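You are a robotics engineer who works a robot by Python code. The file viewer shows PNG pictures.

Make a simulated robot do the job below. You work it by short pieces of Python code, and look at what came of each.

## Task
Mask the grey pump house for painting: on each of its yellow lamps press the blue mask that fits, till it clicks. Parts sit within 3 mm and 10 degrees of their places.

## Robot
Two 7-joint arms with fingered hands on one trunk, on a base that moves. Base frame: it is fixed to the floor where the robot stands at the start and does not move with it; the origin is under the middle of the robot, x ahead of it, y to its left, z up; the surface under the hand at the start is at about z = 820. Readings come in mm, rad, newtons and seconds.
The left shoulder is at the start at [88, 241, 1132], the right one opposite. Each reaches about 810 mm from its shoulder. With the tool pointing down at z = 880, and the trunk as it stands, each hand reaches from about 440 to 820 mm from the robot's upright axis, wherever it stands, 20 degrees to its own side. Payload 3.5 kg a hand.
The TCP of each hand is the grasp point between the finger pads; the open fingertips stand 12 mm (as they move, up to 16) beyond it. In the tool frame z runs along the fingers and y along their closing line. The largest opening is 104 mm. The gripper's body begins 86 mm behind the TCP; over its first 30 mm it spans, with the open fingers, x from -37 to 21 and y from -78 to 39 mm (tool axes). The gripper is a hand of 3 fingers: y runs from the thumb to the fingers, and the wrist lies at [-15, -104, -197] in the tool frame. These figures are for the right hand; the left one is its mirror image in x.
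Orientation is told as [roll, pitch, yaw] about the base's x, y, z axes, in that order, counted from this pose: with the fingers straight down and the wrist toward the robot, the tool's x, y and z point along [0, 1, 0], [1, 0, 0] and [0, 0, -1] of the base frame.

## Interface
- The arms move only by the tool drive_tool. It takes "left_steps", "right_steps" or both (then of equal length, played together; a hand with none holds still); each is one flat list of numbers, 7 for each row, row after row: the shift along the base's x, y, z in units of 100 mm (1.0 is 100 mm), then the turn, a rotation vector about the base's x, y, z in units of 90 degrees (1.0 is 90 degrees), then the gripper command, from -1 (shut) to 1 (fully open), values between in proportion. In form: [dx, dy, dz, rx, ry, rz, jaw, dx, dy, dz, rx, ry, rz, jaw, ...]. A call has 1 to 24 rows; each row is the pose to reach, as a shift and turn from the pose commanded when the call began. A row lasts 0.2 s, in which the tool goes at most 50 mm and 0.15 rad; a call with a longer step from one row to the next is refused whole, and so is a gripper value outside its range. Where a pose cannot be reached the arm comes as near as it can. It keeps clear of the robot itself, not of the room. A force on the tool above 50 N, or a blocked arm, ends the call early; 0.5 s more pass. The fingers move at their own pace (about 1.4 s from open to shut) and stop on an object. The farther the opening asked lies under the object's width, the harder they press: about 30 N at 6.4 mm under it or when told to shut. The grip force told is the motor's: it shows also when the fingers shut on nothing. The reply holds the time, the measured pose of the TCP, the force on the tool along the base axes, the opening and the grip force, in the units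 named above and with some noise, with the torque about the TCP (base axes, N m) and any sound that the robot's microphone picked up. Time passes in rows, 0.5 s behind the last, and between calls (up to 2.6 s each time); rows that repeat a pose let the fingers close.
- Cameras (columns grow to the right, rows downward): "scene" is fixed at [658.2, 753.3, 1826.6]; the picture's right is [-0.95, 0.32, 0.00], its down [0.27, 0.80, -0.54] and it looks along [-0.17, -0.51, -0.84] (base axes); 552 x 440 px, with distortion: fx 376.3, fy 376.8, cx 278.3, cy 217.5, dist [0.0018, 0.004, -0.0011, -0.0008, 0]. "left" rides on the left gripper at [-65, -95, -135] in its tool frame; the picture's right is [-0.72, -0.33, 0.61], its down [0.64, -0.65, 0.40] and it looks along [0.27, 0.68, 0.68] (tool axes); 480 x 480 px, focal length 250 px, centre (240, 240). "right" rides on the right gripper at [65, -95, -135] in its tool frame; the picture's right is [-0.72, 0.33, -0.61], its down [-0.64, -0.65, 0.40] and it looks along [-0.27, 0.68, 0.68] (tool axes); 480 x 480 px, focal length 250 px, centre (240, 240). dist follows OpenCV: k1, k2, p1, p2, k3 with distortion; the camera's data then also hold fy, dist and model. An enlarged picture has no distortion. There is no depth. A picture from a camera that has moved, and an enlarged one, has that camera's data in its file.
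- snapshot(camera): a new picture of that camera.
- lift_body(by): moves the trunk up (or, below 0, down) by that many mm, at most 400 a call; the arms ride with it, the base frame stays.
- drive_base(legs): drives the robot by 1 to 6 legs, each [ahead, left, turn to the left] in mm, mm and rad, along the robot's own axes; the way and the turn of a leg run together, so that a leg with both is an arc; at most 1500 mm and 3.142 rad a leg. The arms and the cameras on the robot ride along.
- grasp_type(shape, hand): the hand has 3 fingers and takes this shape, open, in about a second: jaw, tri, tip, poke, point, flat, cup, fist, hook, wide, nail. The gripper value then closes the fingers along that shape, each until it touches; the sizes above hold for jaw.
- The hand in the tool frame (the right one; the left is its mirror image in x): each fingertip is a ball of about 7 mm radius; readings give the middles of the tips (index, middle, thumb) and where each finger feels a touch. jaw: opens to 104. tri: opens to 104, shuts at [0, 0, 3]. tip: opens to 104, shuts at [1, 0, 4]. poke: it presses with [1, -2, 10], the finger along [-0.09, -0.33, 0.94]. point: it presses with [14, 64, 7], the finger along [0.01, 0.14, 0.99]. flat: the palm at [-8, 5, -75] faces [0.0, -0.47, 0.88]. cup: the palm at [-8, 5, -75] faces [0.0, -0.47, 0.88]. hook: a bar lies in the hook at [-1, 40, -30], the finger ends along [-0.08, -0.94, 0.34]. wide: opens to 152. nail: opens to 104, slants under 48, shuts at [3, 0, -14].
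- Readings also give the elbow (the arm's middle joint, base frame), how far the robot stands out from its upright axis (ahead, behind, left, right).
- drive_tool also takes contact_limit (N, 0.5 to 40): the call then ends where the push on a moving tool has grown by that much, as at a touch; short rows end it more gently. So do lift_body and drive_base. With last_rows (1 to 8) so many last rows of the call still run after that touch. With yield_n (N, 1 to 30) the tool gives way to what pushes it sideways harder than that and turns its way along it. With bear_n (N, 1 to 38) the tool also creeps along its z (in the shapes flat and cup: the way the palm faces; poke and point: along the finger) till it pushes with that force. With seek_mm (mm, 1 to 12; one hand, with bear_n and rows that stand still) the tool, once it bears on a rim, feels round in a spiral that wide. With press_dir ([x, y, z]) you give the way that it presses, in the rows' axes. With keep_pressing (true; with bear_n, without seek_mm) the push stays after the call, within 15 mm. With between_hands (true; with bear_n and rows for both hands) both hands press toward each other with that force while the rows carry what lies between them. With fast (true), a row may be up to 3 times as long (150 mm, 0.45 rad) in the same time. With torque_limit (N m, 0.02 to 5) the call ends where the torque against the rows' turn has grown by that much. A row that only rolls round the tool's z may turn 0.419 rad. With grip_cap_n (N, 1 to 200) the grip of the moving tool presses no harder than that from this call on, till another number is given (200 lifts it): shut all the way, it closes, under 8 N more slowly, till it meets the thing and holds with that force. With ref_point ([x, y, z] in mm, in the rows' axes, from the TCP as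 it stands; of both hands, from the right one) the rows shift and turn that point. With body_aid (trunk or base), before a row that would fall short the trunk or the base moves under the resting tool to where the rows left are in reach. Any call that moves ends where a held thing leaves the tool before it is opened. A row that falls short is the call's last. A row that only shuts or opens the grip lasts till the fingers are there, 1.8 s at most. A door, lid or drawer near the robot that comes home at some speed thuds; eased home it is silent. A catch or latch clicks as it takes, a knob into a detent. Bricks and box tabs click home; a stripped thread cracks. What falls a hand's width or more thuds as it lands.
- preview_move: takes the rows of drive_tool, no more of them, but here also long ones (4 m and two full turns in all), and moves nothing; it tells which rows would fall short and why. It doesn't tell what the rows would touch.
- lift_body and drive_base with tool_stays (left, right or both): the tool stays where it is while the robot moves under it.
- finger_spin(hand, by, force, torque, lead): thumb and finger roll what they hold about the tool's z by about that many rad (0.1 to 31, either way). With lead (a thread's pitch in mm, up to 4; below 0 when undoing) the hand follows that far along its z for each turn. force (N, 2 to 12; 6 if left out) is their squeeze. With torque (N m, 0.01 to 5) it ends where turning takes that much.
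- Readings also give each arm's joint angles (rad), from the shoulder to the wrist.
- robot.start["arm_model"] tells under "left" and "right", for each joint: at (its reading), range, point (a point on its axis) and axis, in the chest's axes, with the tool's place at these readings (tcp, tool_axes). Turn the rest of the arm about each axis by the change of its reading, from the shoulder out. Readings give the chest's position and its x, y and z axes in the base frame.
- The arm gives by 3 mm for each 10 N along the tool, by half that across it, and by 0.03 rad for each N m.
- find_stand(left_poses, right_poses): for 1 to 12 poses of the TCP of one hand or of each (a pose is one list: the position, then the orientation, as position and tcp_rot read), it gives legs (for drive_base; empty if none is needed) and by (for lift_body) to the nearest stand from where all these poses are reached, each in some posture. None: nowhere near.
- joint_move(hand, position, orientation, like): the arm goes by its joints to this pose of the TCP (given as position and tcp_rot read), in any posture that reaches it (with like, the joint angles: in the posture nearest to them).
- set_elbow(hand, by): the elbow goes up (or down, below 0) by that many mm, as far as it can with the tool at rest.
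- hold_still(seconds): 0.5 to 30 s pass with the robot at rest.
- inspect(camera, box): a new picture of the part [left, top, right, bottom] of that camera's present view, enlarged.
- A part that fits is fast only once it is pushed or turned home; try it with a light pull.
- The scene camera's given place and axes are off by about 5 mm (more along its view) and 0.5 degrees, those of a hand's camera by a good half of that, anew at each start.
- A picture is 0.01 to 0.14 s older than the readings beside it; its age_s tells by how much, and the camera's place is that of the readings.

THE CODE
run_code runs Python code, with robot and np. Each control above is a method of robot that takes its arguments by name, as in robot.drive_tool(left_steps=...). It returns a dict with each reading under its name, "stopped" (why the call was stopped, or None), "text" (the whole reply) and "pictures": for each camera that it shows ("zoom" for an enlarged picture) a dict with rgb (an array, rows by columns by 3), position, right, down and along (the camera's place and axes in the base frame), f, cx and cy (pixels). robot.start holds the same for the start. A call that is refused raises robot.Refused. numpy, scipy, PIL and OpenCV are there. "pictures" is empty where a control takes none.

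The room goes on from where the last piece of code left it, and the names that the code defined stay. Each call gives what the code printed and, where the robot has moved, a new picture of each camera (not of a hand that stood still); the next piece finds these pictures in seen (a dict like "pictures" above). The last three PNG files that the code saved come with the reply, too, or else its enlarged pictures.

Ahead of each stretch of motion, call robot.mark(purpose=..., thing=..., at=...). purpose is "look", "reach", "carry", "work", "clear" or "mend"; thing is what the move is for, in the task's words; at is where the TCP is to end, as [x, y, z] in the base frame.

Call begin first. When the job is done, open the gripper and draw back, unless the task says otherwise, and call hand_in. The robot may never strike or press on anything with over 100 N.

Request:
begin()

```text
The code runs in /workdir/runs/start0.
time_s: 0.0
left_position: [412.1, 285.5, 1159.0]
left_tcp_rot: [0.0, -0.002, 0.0]
left_force: [-0.8, -0.3, -0.4]
left_ft_torque: [0.04, 0.01, 0.02]
left_opening: 103.5
left_grasp_force: 0.0
left_shape: jaw
left_fingertips: [[-6.3, 58.6, 3.0], [11.0, 58.5, 4.4], [-0.1, -59.6, 1.8]]
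left_joint angles: [1.829, 1.063, -0.698, 2.183, 1.541, -2.011, 0.993]
left_elbow: [246.3, 492.2, 1166.7]
right_position: [555.2, -194.1, 1106.6]
right_tcp_rot: [-0.001, -0.002, 0.0]
right_force: [0.2, -0.7, -0.4]
right_ft_torque: [-0.02, 0.01, 0.01]
right_opening: 103.6
right_grasp_force: 0.0
right_shape: jaw
right_fingertips: [[6.2, 57.8, 2.8], [-11.2, 59.4, 3.6], [0.6, -59.2, 2.0]]
right_joint angles: [1.573, 0.541, -0.684, 1.817, 0.92, -2.011, 0.801]
right_elbow: [353.2, -381.1, 1102.5]
trunk travel left (down, up): [-230.0, 524.0]
robot x, y, heading: [2.4, 2.4, 0.003]
stands out: [631.0, 240.0, 571.0, 456.0]
chest position: [67.7, -1.4, 1135.4]
chest axes: [[0.9817, 0.0, -0.1903], [0.0, 1.0, 0.0], [0.1903, 0.0, 0.9817]]
at 0 s; pictures: scene, right, left
```

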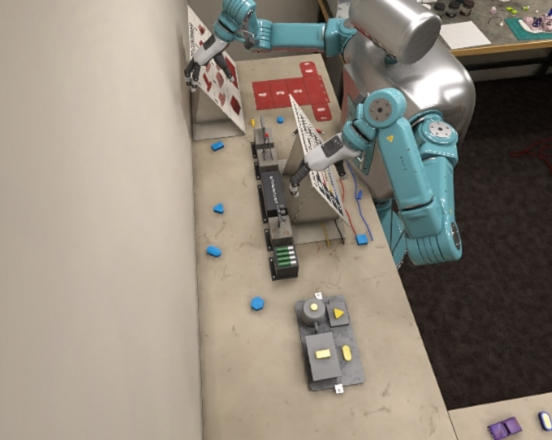

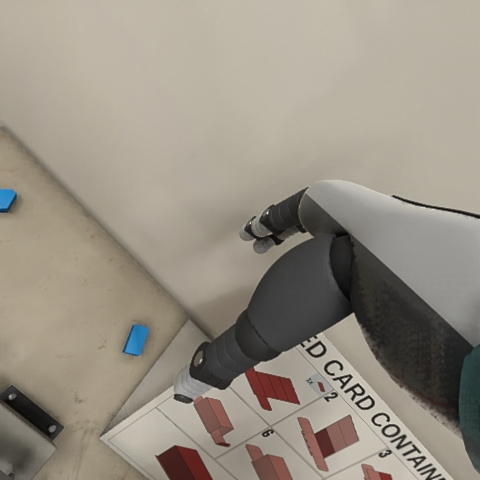

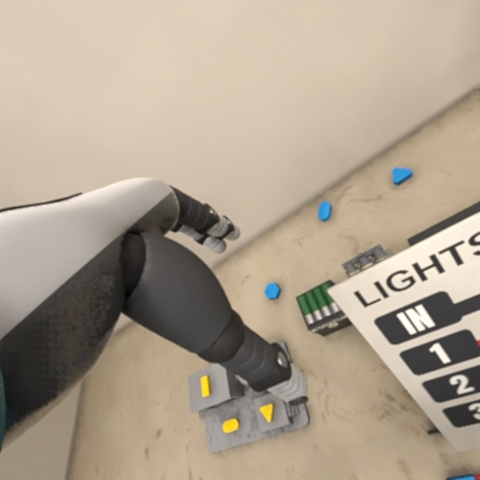

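```python
from PIL import Image
import cv2, os
print(robot.start.keys())
print(robot.start['arm_model'])
for k,v in robot.start['pictures'].items():
    print(k,{a:b for a,b in v.items() if a!='rgb'})
r=robot.inspect(camera='scene',box=[270,280,390,400])
z=r['pictures']['zoom']; print(z['rgb'].shape,{a:b for a,b in z.items() if a!='rgb'})
Zhouse=z
r=robot.inspect(camera='scene',box=[180,185,300,325]); Zm=r['pictures']['zoom']
r=robot.inspect(camera='scene',box=[180,80,400,260]); Zm2=r['pictures']['zoom']
```

```text
dict_keys(['stopped', 'text', 'time_s', 'left_position', 'left_tcp_rot', 'left_force', 'left_ft_torque', 'left_opening', 'left_grasp_force', 'left_shape', 'left_fingertips', 'left_joint angles', 'left_elbow', 'right_position', 'right_tcp_rot', 'right_force', 'right_ft_torque', 'right_opening', 'right_grasp_force', 'right_shape', 'right_fingertips', 'right_joint angles', 'right_elbow', 'trunk travel left (down, up)', 'robot x, y, heading', 'stands out', 'chest position', 'chest axes', 'pictures', 'arm_model'])
{'left': {'at': [1.82823, 1.06343, -0.69866, 2.18411, 1.54165, -2.0101, 0.99397], 'range': [[-1.15192, 2.96706], [-0.40143, 2.56563], [-2.56563, 2.56563], [0.03491, 2.51327], [-2.86234, 2.86234], [-2.00713, 2.00713], [-3.00197, 3.00197]], 'point': [[20.0, 173.5, 0.0], [20.0, 240.5, 0.0], [62.5, 319.6, 11.2], [171.7, 495.1, 62.7], [189.9, 442.9, 138.3], [192.6, 299.3, 261.6], [233.5, 299.3, 224.8]], 'axis': [[0.0, -1.0, 0.0], [-0.2547, 0.0, 0.967], [-0.4699, -0.874, -0.1238], [0.811, -0.3721, -0.4515], [-0.0146, 0.7586, -0.6514], [-0.5611, -0.5454, -0.6227], [-0.7429, -0.0001, 0.6694]], 'slides': [False, False, False, False, False, False, False], 'tcp': [332.7, 284.2, 87.8], 'tool_axes': [[-0.0001, 1.0, 0.0001], [0.9817, 0.0001, 0.1904], [0.1904, 0.0001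, -0.9817]]}, 'right': {'at': [1.57272, 0.54158, -0.68347, 1.81689, 0.91996, -2.00992, 0.80093], 'range': [[-1.15192, 2.96706], [-0.40143, 2.56563], [-2.56563, 2.56563], [0.03491, 2.51327], [-2.86234, 2.86234], [-2.00713, 2.00713], [-3.00197, 3.00197]], 'point': [[20.0, -173.5, 0.0], [20.0, -240.5, 0.0], [97.5, -287.2, 0.1], [287.7, -380.5, 22.8], [323.3, -333.1, 95.3], [343.3, -210.0, 237.7], [384.2, -210.0, 200.8]], 'axis': [[0.0, -1.0, 0.0], [0.0018, 0.0, -1.0], [0.8569, -0.5156, 0.0016], [-0.4009, -0.6644, 0.6308], [0.1057, 0.6504, 0.7522], [0.4811, -0.6955, 0.5337], [0.7427, -0.0001, -0.6696]], 'slides': [False, False, False, False, False, False, False], 'tcp': [483.4, -194.9, 63.9], 'tool_axes': [[-0.0005, 1.0, -0.0006], [0.9817, 0.0006, 0.1902], [0.1902, -0.0005, -0.9817]]}}
scene {'position': array([ 658.2,  753.3, 1826.6]), 'right': array([-0.948 ,  0.3182,  0.    ]), 'down': array([ 0.2684,  0.7996, -0.5372]), 'along': array([-0.1709, -0.5092, -0.8435]), 'f': 376.3, 'cx': 278.3, 'cy': 217.5, 'fy': 376.8, 'dist': array([ 0.0018,  0.004 , -0.0011, -0.0008,  0.    ]), 'model': 'radial', 'age_s': 0.107}
right {'position': array([ 459.7, -129.7, 1241.6]), 'right': array([ 0.3267, -0.7198,  0.6125]), 'down': array([-0.6532, -0.6404, -0.4041]), 'along': array([ 0.683 , -0.2681, -0.6794]), 'f': 250.0, 'cx': 240.0, 'cy': 240.0, 'age_s': 0.051}
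left {'position': array([ 315.7,  218.6, 1293. ]), 'right': array([-0.3256, -0.7197, -0.6131]), 'down': array([-0.6533,  0.64  , -0.4044]), 'along': array([ 0.6835,  0.2688, -0.6786]), 'f': 250.0, 'cx': 240.0, 'cy': 240.0, 'age_s': 0.048}
(443, 552, 3) {'position': array([ 658.2,  753.3, 1826.6]), 'right': array([-0.948 ,  0.3182,  0.    ]), 'down': array([ 0.2684,  0.7996, -0.5372]), 'along': array([-0.1709, -0.5092, -0.8435]), 'f': 1388.3, 'cx': 84.9, 'cy': -230.4, 'age_s': 0.107}
at 0 s; pictures: 002_zoom.png, 003_zoom.png, 004_zoom.png
```

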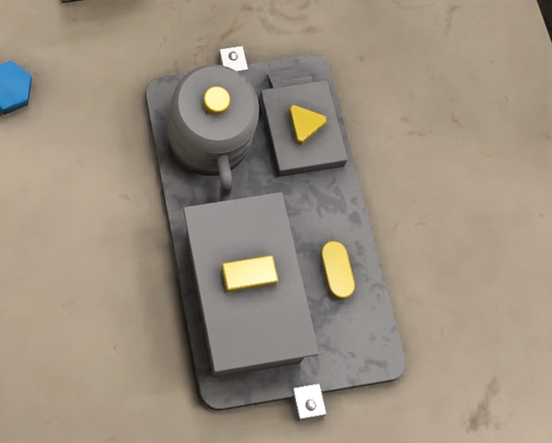

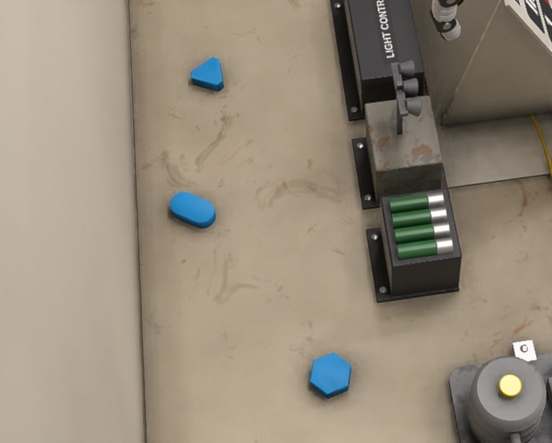

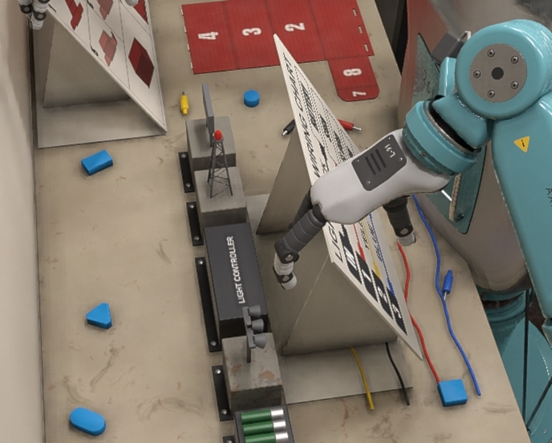

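```python
def ray(c,u,v):
    if 'dist' in c and c.get('dist') is not None:
        K=np.array([[c['f'],0,c['cx']],[0,c.get('fy',c['f']),c['cy']],[0,0,1]])
        x,y=cv2.undistortPoints(np.array([[[u,v]]],float),K,np.array(c['dist']))[0,0]
    else:
        x=(u-c['cx'])/c['f']; y=(v-c['cy'])/c.get('fy',c['f'])
    d=np.array(c['along'])+x*np.array(c['right'])+y*np.array(c['down'])
    return np.array(c['position'],float),d/np.linalg.norm(d)
def onz(c,u,v,z):
    p,d=ray(c,u,v); return p+d*(z-p[2])/d[2]
def proj(c,P):
    q=np.array(P,float)-np.array(c['position']); w=q@np.array(c['along'])
    return np.stack([c['cx']+c['f']*(q@np.array(c['right']))/w, c['cy']+c.get('fy',c['f'])*(q@np.array(c['down']))/w],-1)
def tri(obs):
    A=np.zeros((3,3));b=np.zeros(3)
    for c,u,v in obs:
        p,d=ray(c,u,v);M=np.eye(3)-np.outer(d,d);A+=M;b+=M@p
    X=np.linalg.solve(A,b)
    return X,[round(float(np.linalg.norm(np.cross(X-ray(c,u,v)[0],ray(c,u,v)[1]))),1) for c,u,v in obs]
S=robot.start['pictures']['scene'];L0=robot.start['pictures']['left'];R0=robot.start['pictures']['right']
np.set_printoptions(precision=1,suppress=True,linewidth=200)
for n,(u,v) in dict(hexa=(257,303),obl=(213,251),tri=(219,208),rect=(217,146),rnd=(280,119),sq=(362,239)).items():
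    print(n,onz(S,u,v,830))
print('hex',tri([(S,257.5,302.5),(L0,272,291)]))
print('obl',tri([(S,213,250.5),(L0,324,211)]))
print('tri',tri([(S,219,208),(L0,402,175)]))
print('rect',tri([(S,217,146),(R0,136,339)]))
print('Lrect',tri([(S,322.7,353.7),(L0,206,385)]))
print('Lobl',tri([(S,347,353),(L0,231,425)]))
print('Ltri',tri([(S,338.5,313),(L0,267,411)]))
Z={}
tiles=[]
for n,(u,v) in dict(hexa=(257,303),obl=(213,251),tri=(219,208),rect=(217,146),rnd=(280,119),sq=(362,239),Lrnd=(314,307),Ltri=(338,313),Lrect=(323,354),Lobl=(347,353)).items():
    z=robot.inspect(camera='scene',box=[u-46,v-37,u+46,v+37])['pictures']['zoom'];Z[n]=z
    h,w=z['rgb'].shape[:2]
    tiles.append(cv2.resize(z['rgb'][h//2-80:h//2+80,w//2-80:w//2+80],(320,320),interpolation=cv2.INTER_CUBIC))
    print(n,z['f'],z['cx'],z['cy'],z['rgb'].shape)
Image.fromarray(np.vstack([np.hstack(tiles[:5]),np.hstack(tiles[5:])])).save('tiles.png')
Image.fromarray(cv2.resize(S['rgb'],None,fx=2.5,fy=2.5,interpolation=cv2.INTER_CUBIC)).save('big.png')
```

```text
hexa [600.1 396.5 830. ]
obl [677.7 201.7 830. ]
tri [624.2  57.5 830. ]
rect [ 567.5 -204.1  830. ]
rnd [ 310.5 -262.2  830. ]
sq [240.3 305.6 830. ]
hex (array([599.1, 391.7, 822.7]), [1.7, 1.7])
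obl (array([678.6, 193.8, 822.8]), [2.3, 2.3])
tri (array([625.4,  45.7, 820.3]), [4.5, 4.5])
rect (array([ 568.5, -214.1,  821.2]), [2.2, 2.2])
Lrect (array([489.1, 586.7, 879.4]), [0.6, 0.6])
Lobl (array([419.2, 595.5, 824.4]), [0.4, 0.4])
Ltri (array([403.5, 496.4, 842.8]), [1.1, 1.1])
hexa 2251.4 403.2 -290.0 (443, 552, 3)
obl 2253.9 666.8 20.8 (443, 552, 3)
tri 2253.9 630.8 278.0 (443, 552, 3)
rect 2258.8 643.3 649.4 (443, 552, 3)
rnd 2258.7 265.4 811.1 (443, 552, 3)
sq 2251.4 -225.2 92.6 (443, 552, 3)
Lrnd 2251.4 62.0 -313.8 (443, 552, 3)
Ltri 2251.4 -81.8 -349.8 (443, 552, 3)
Lrect 2251.4 8.1 -594.9 (443, 552, 3)
Lobl 2251.4 -135.7 -589.2 (443, 552, 3)
at 0 s; pictures: tiles.png, big.png
```

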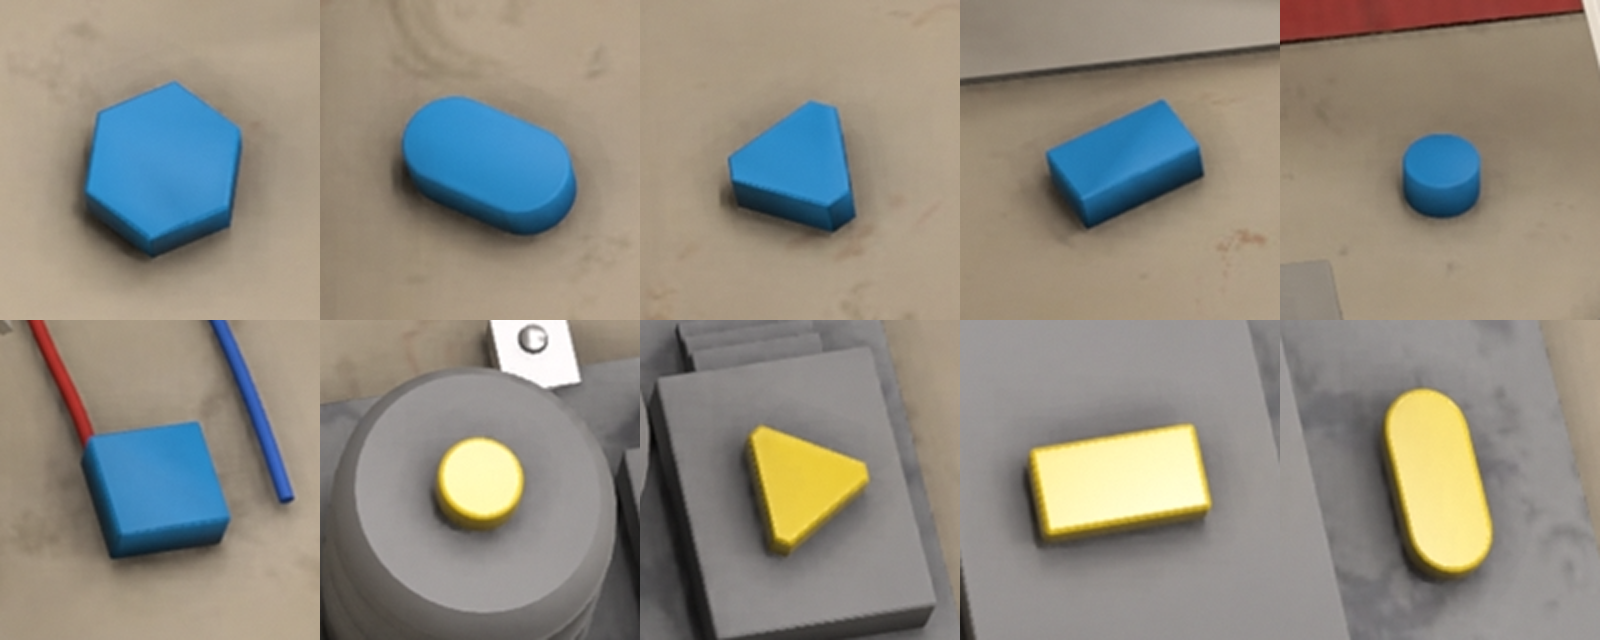

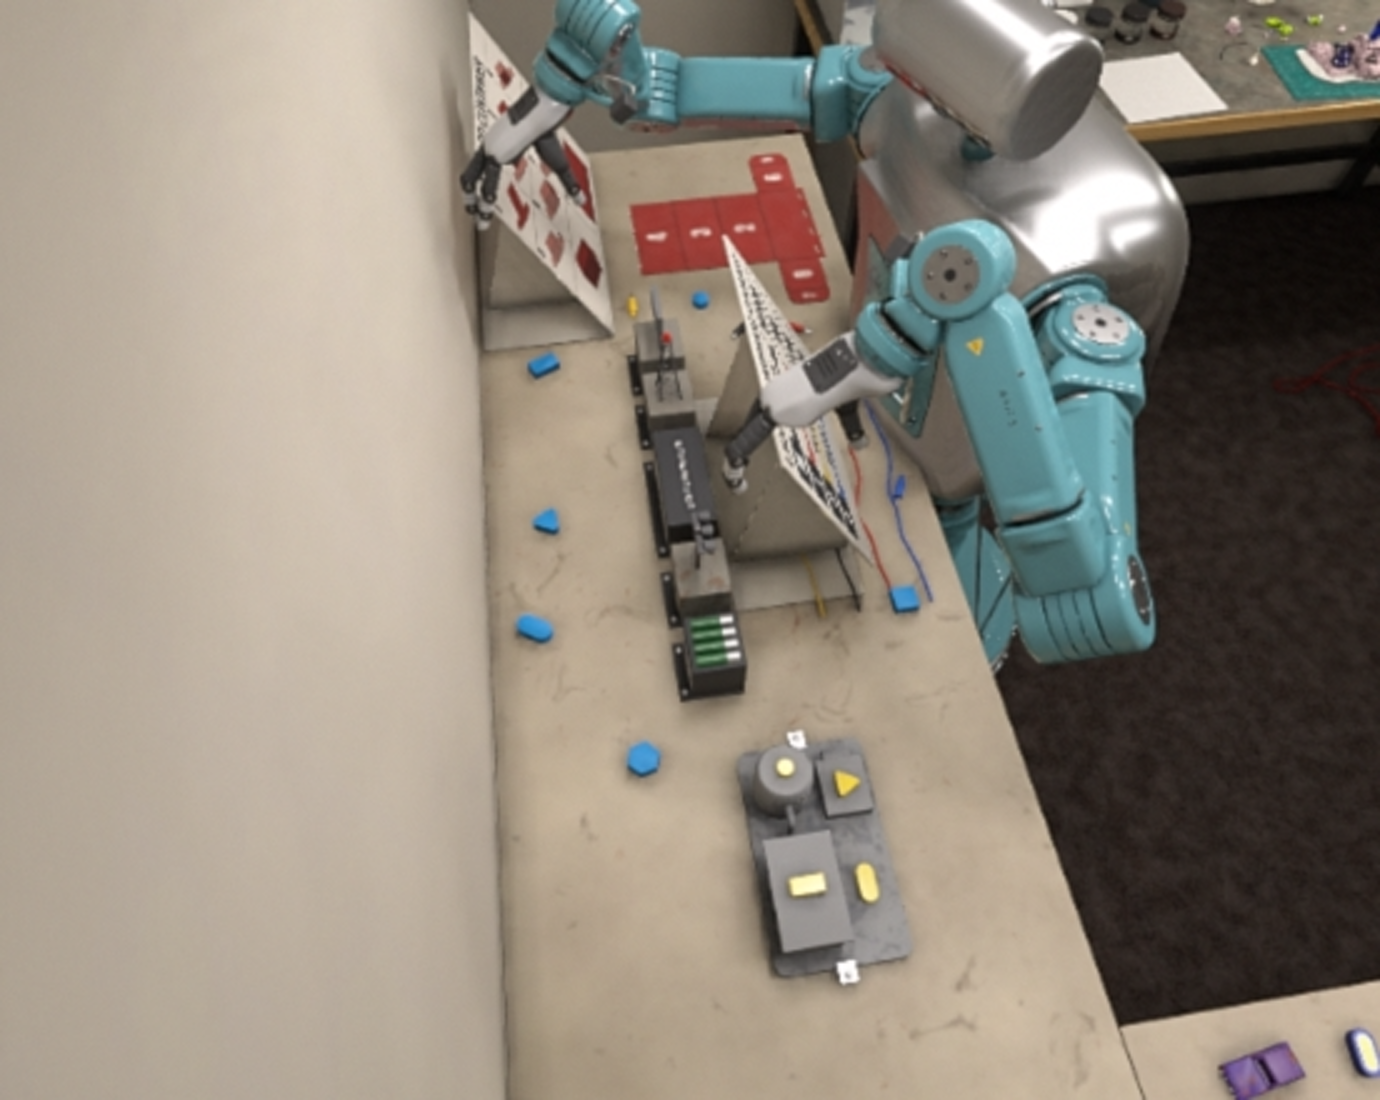

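```python
def topview(c,x0,x1,y0,y1,z,s):
    # image rows: x decreasing, cols: y decreasing (as robot sees)
    xs=np.arange(x1,x0,-1/s);ys=np.arange(y1,y0,-1/s)
    X,Y=np.meshgrid(xs,ys,indexing='ij')
    P=np.stack([X,Y,np.full_like(X,z)],-1)
    uv=proj(c,P).astype(np.float32)
    return cv2.remap(c['rgb'],uv[...,0],uv[...,1],cv2.INTER_CUBIC)
def grid(im,x0,x1,y0,y1,s,step):
    im=im.copy()
    for x in np.arange(np.ceil(x0/step)*step,x1,step):
        r=int((x1-x)*s);cv2.line(im,(0,r),(im.shape[1],r),(255,255,0),1);cv2.putText(im,str(int(x)),(2,r-2),0,0.4,(255,0,0),1)
    for y in np.arange(np.ceil(y0/step)*step,y1,step):
        r=int((y1-y)*s);cv2.line(im,(r,0),(r,im.shape[0]),(255,255,0),1);cv2.putText(im,str(int(y)),(r+2,12),0,0.4,(255,0,0),1)
    return im
im=topview(S,-200,850,-700,950,815,0.9)
Image.fromarray(grid(im,-200,850,-700,950,0.9,100)).save('top.png')
ZL={}
ZL['house']=robot.inspect(camera='left',box=[180,325,320,465])['pictures']['zoom']
ZL['masks']=robot.inspect(camera='left',box=[255,145,425,315])['pictures']['zoom']
Image.fromarray(np.hstack([cv2.resize(ZL[k]['rgb'],None,fx=1.6,fy=1.6,interpolation=cv2.INTER_CUBIC) for k in ZL])).save('l.png')
ZR={}
ZR['a']=robot.inspect(camera='right',box=[90,290,190,390])['pictures']['zoom']
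ZR['b']=robot.inspect(camera='right',box=[0,110,240,480])['pictures']['zoom']
Image.fromarray(np.hstack([cv2.resize(ZR[k]['rgb'],None,fx=1.6,fy=1.6,interpolation=cv2.INTER_CUBIC) for k in ZR])).save('r.png')
```

```text
at 0 s; pictures: top.png, l.png, r.png
```

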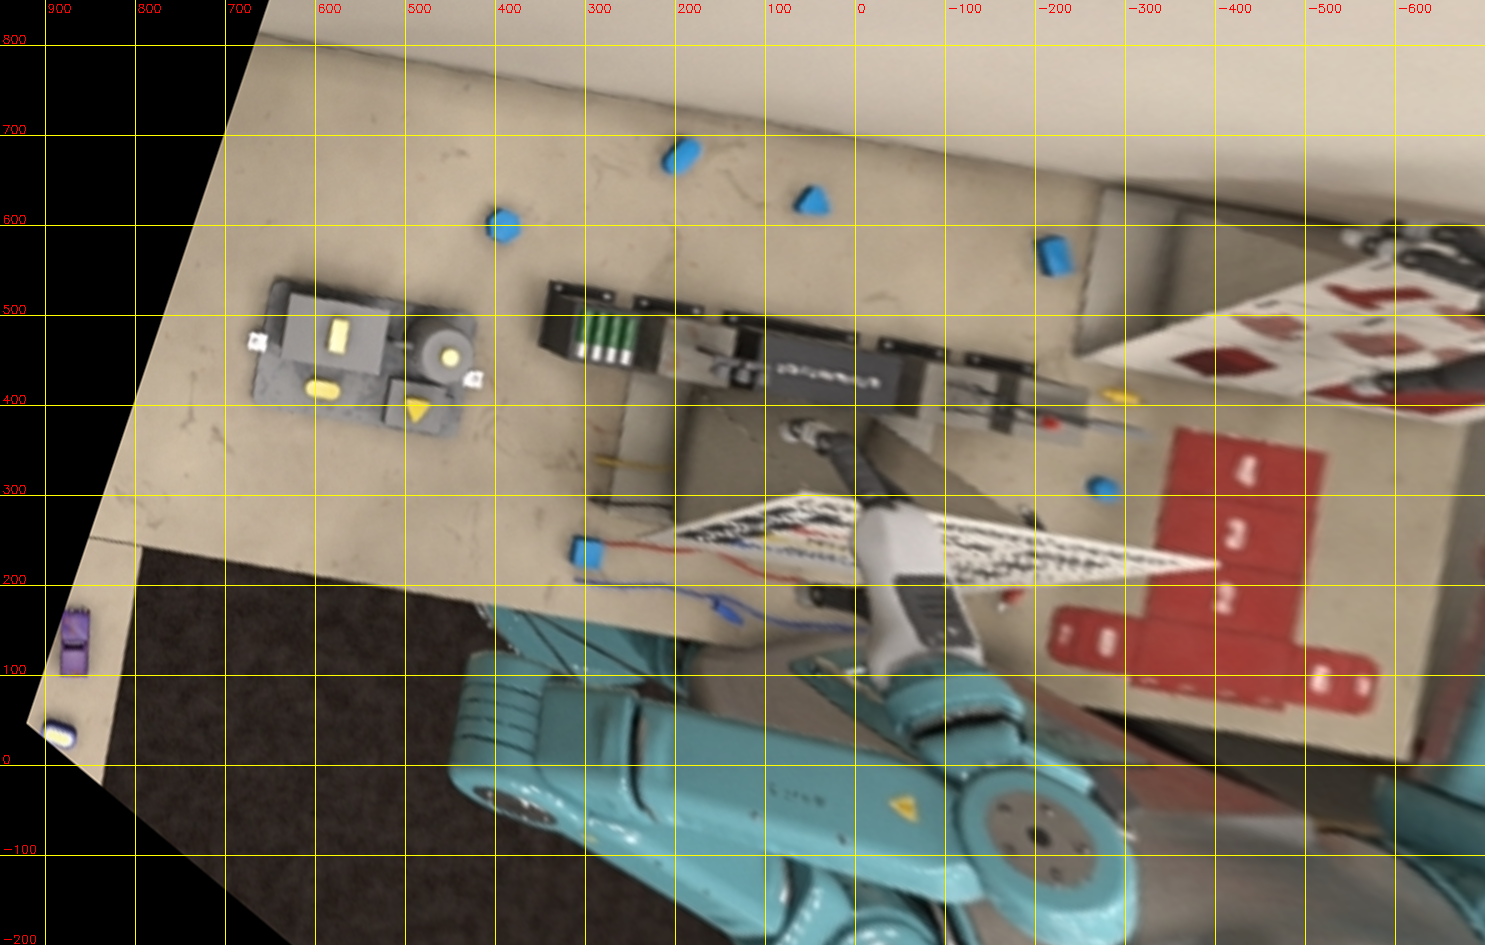

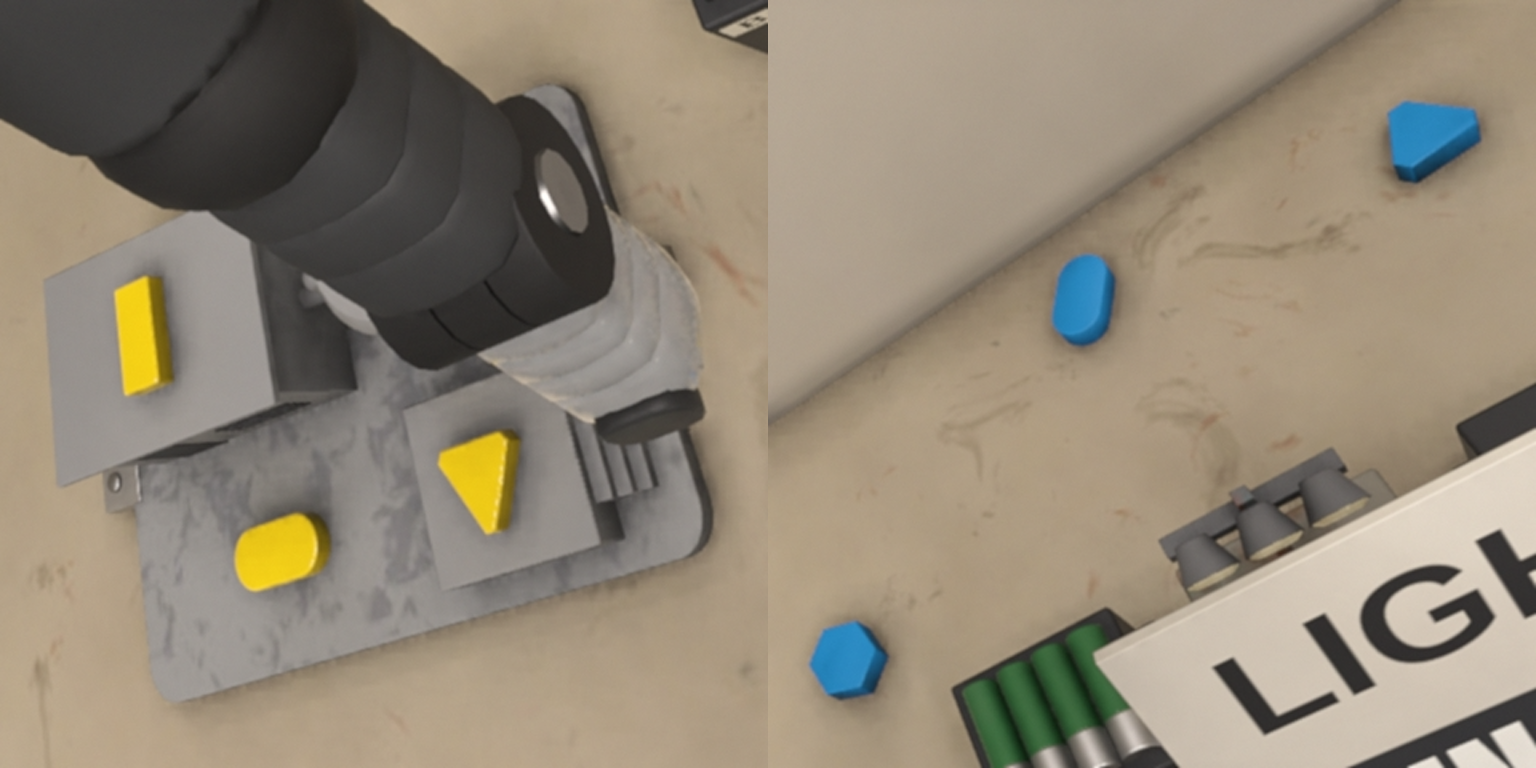

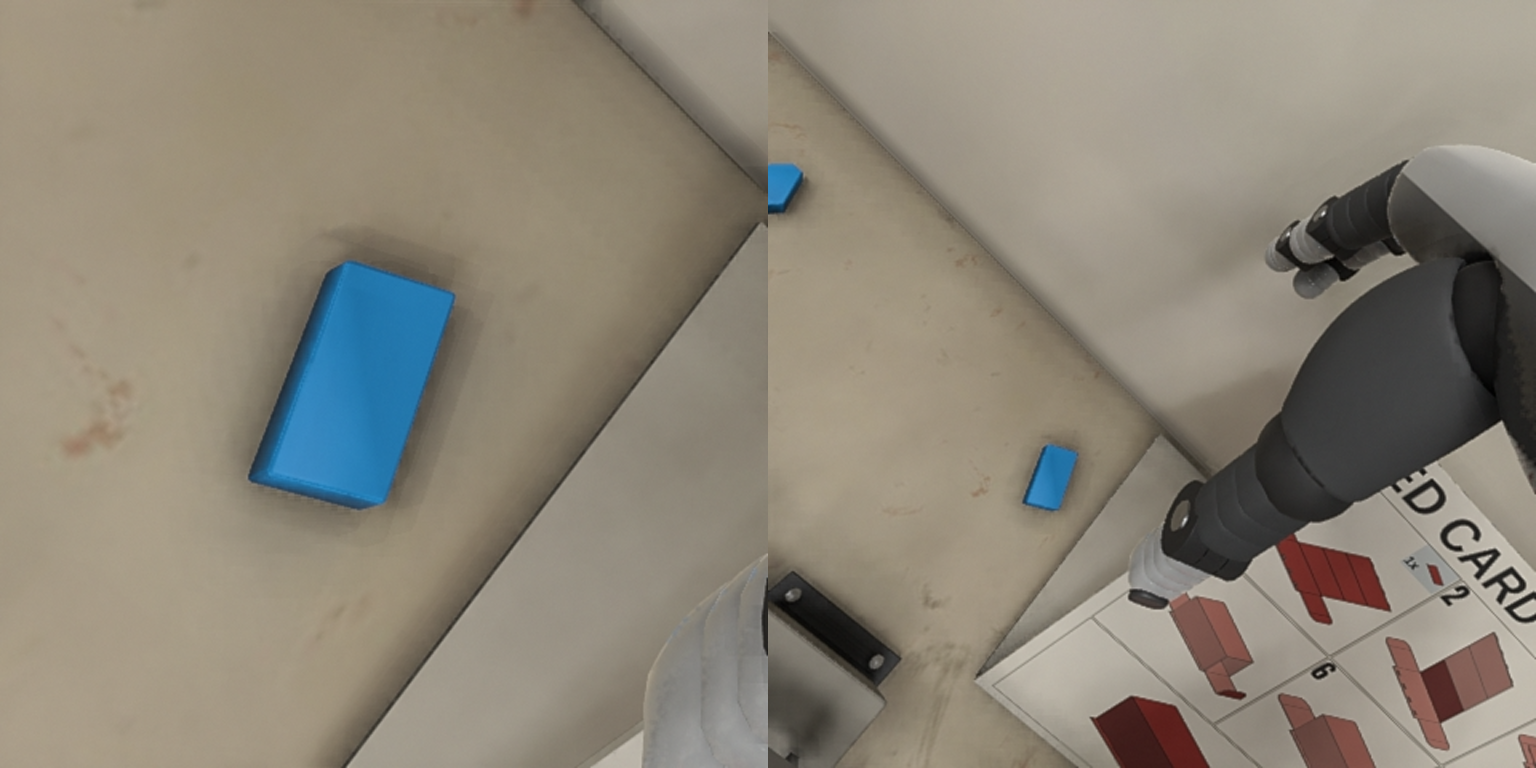

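```python
A=robot.inspect(camera='scene',box=[265,80,385,250])['pictures']['zoom']
B=robot.inspect(camera='scene',box=[175,0,285,150])['pictures']['zoom']
Image.fromarray(cv2.resize(A['rgb'],None,fx=2,fy=2,interpolation=cv2.INTER_CUBIC)).save('a.png')
Image.fromarray(cv2.resize(B['rgb'],None,fx=2,fy=2,interpolation=cv2.INTER_CUBIC)).save('b.png')
C=robot.inspect(camera='scene',box=[330,100,552,440])['pictures']['zoom']
Image.fromarray(cv2.resize(C['rgb'],None,fx=2,fy=2,interpolation=cv2.INTER_CUBIC)).save('c.png')
print(tri([(S,312,185),(L0,329.5,289)]))
```

```text
(array([ 403.3,  247.4, 1094.9]), [1.7, 1.7])
at 0 s; pictures: a.png, b.png, c.png
```

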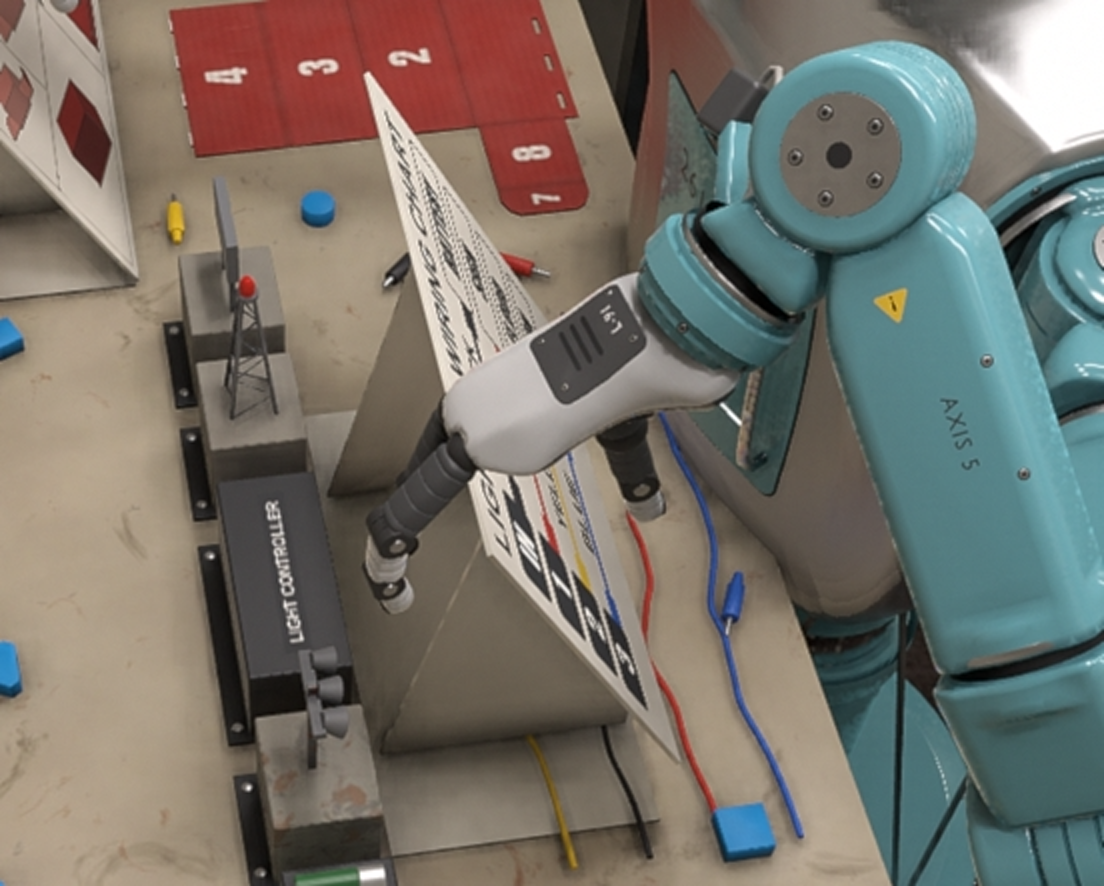

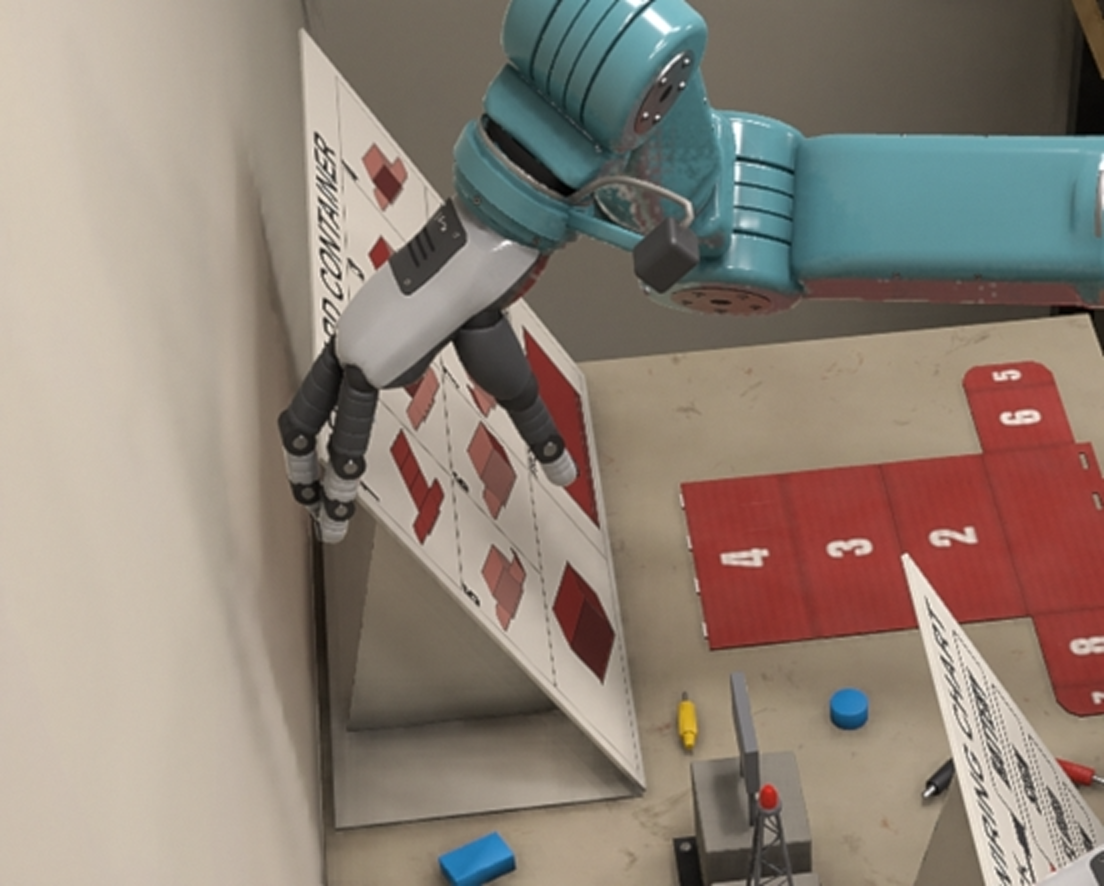

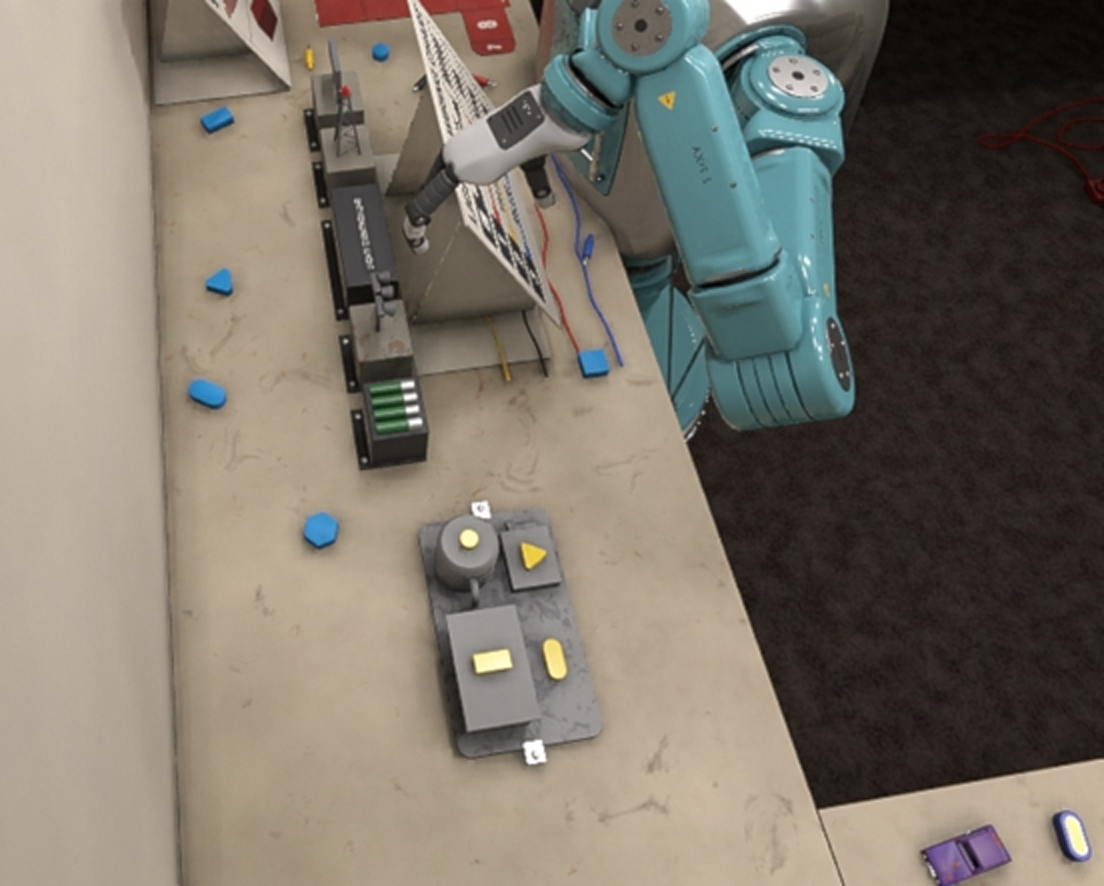

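```python
from scipy.optimize import least_squares
from scipy.spatial import ConvexHull
from scipy.spatial.transform import Rotation as Rot
from scipy import ndimage as ndi
def zoom_at(cam,c,P,half=None):
    u,v=proj(c,P)
    if cam=='scene': box=[u-46,v-37,u+46,v+37];W,H=552,440
    else:
        h=half or 40; box=[u-h,v-h,u+h,v+h];W,H=480,480
    box=np.round(box).astype(int)
    if box[0]<0: box[[0,2]]-=box[0]
    if box[1]<0: box[[1,3]]-=box[1]
    if box[2]>W: box[[0,2]]-=box[2]-W
    if box[3]>H: box[[1,3]]-=box[3]-H
    return robot.inspect(camera=cam,box=[int(b) for b in box])['pictures']['zoom']
def chroma(rgb,col):
    a=cv2.GaussianBlur(rgb.astype(np.float32),(0,0),1.0)
    R,G,B=a[...,0],a[...,1],a[...,2]
    return (B-R) if col=='b' else ((R+G)/2-B)
def contour(c,P,col,n=120):
    ch=chroma(c['rgb'],col);u,v=proj(c,P)
    m=ch>(18 if col=='b' else 48)
    lab,k=ndi.label(m)
    best=None
    for i in range(1,k+1):
        yy,xx=np.nonzero(lab==i)
        if len(yy)<150: continue
        d=np.hypot(xx.mean()-u,yy.mean()-v)
        if best is None or d<best[0]: best=(d,i)
    mm=ndi.binary_fill_holes(lab==best[1]).astype(np.uint8)
    cs=max(cv2.findContours(mm,cv2.RETR_EXTERNAL,cv2.CHAIN_APPROX_NONE)[0],key=len)[:,0,:].astype(float)
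    sm=ndi.gaussian_filter1d(cs,3,axis=0,mode='wrap');t=np.roll(sm,-2,0)-np.roll(sm,2,0);t/=np.linalg.norm(t,axis=1)[:,None]+1e-9
    nr=np.stack([t[:,1],-t[:,0]],1)
    if np.mean(np.sum(nr*(sm-sm.mean(0)),1))<0: nr=-nr
    idx=np.linspace(0,len(cs),n,endpoint=False).astype(int);out=[]
    s=np.arange(-5,5.01,0.25)
    for i in idx:
        q=sm[i]+s[:,None]*nr[i]
        if q.min()<1 or q[:,0].max()>ch.shape[1]-2 or q[:,1].max()>ch.shape[0]-2: continue
        pr=ndi.map_coordinates(ch,[q[:,1],q[:,0]],order=1)
        g=-np.gradient(pr);g=np.clip(g-0.4*g.max(),0,None)
        if g.sum()<=0: continue
        out.append(sm[i]+nr[i]*(g@s)/g.sum())
    return np.array(out)
def outline(kind,d):
    if kind=='rnd':
        a=np.linspace(0,2*np.pi,40,endpoint=False);return np.stack([np.cos(a),np.sin(a)],1)*d[0]/2
    if kind=='rect':
        return np.array([[1,1],[-1,1],[-1,-1],[1,-1]])*np.array(d[:2])/2
    if kind=='obl':
        a=np.linspace(-np.pi/2,np.pi/2,20);r=d[1]/2;h=np.stack([d[0]/2-r+r*np.cos(a),r*np.sin(a)],1);return np.vstack([h,-h])
    if kind=='hex':
        a=np.arange(6)*np.pi/3;return np.stack([np.cos(a),np.sin(a)],1)*d[0]/2
    if kind=='tri': # d0 = inradius (to long side), d1 = distance to the corner flat; yaw = corner direction
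        ri,rv=d[:2];w=(ri-rv*0.5)/0.8660254;o=[]
        for k in range(3):
            a=k*2*np.pi/3;Rm=np.array([[np.cos(a),-np.sin(a)],[np.sin(a),np.cos(a)]])
            o+=[Rm@[rv,-w],Rm@[rv,w]]
        return np.array(o)
def prism(kind,d,x,y,ztop,h,yaw):
    o=outline(kind,d);a=np.radians(yaw);o=o@np.array([[np.cos(a),np.sin(a)],[-np.sin(a),np.cos(a)]])+[x,y]
    return np.vstack([np.c_[o,np.full(len(o),ztop)],np.c_[o,np.full(len(o),ztop-h)]])
def sdist(uv,pts):
    eq=ConvexHull(uv).equations
    return (pts@eq[:,:2].T+eq[:,2]).max(1)
def corr(c,e):
    # e: camera mount error, in camera axes: shift (mm) and turn (deg)
    M=np.stack([c['right'],c['down'],c['along']],1).astype(float)
    U,_,Vt=np.linalg.svd(M);M=U@Vt
    M2=M@Rot.from_rotvec(np.radians(e[3:6])).as_matrix()
    o=dict(c);o['position']=np.array(c['position'])+M@e[:3];o['right'],o['down'],o['along']=M2.T
    return o
G={'Mobl':(678,194,824),'Mtri':(625,47,824),'Mrect':(568,-213,824),'Mrnd':(307,-270,824),'Mhex':(599,392,824),
   'Lrect':(489,587,879),'Lobl':(419,595,824),'Ltri':(403,496,843),'Lrnd':tuple(onz(S,314,307,885))}
OBS=[]
def add(cam,c,name,view,half=None):
    z=zoom_at(cam,c,G[name],half);pts=contour(z,G[name],'b' if name[0]=='M' else 'y')
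    o=dict(cam=cam,name=name,c=z,pts=pts,view=view);OBS.append(o);return o
for n in G: add('scene',S,n,'s0')
for n in ['Mobl','Mtri','Mhex','Lrect','Lobl','Ltri']: add('left',L0,n,'l0')
for n in ['Mrect','Mtri']: add('right',R0,n,'r0')
def show(obs,fn='o.png',model=None,T=300):
    ts=[]
    for o in obs:
        p=o['pts'];cx,cy=(p.min(0)+p.max(0))/2;hw=(p.max(0)-p.min(0)).max()/2*1.35;s=T/(2*hw)
        M=np.array([[s,0,T/2-s*cx],[0,s,T/2-s*cy]]);im=cv2.warpAffine(o['c']['rgb'],M,(T,T),flags=cv2.INTER_CUBIC)
        for q in p: cv2.circle(im,tuple(np.round(M@[q[0],q[1],1]).astype(int).tolist()),1,(255,0,0),-1)
        if model:
            uv=model(o);k=len(uv)//2
            for part in (uv[:k],uv[k:]): cv2.polylines(im,[np.round((part*s+M[:,2])*16).astype(np.int32)],True,(0,255,0),1,cv2.LINE_AA,4)
        cv2.putText(im,o['name']+' '+o['view'],(3,14),0,0.5,(255,255,255),1);ts.append(im)
    nc=min(len(ts),max(1,1800//T))
    while len(ts)%nc: ts.append(np.zeros_like(ts[0]))
    Image.fromarray(np.vstack([np.hstack(ts[i:i+nc]) for i in range(0,len(ts),nc)])).save(fn)
show(OBS)
```

```text
at 0 s; pictures: o.png
```

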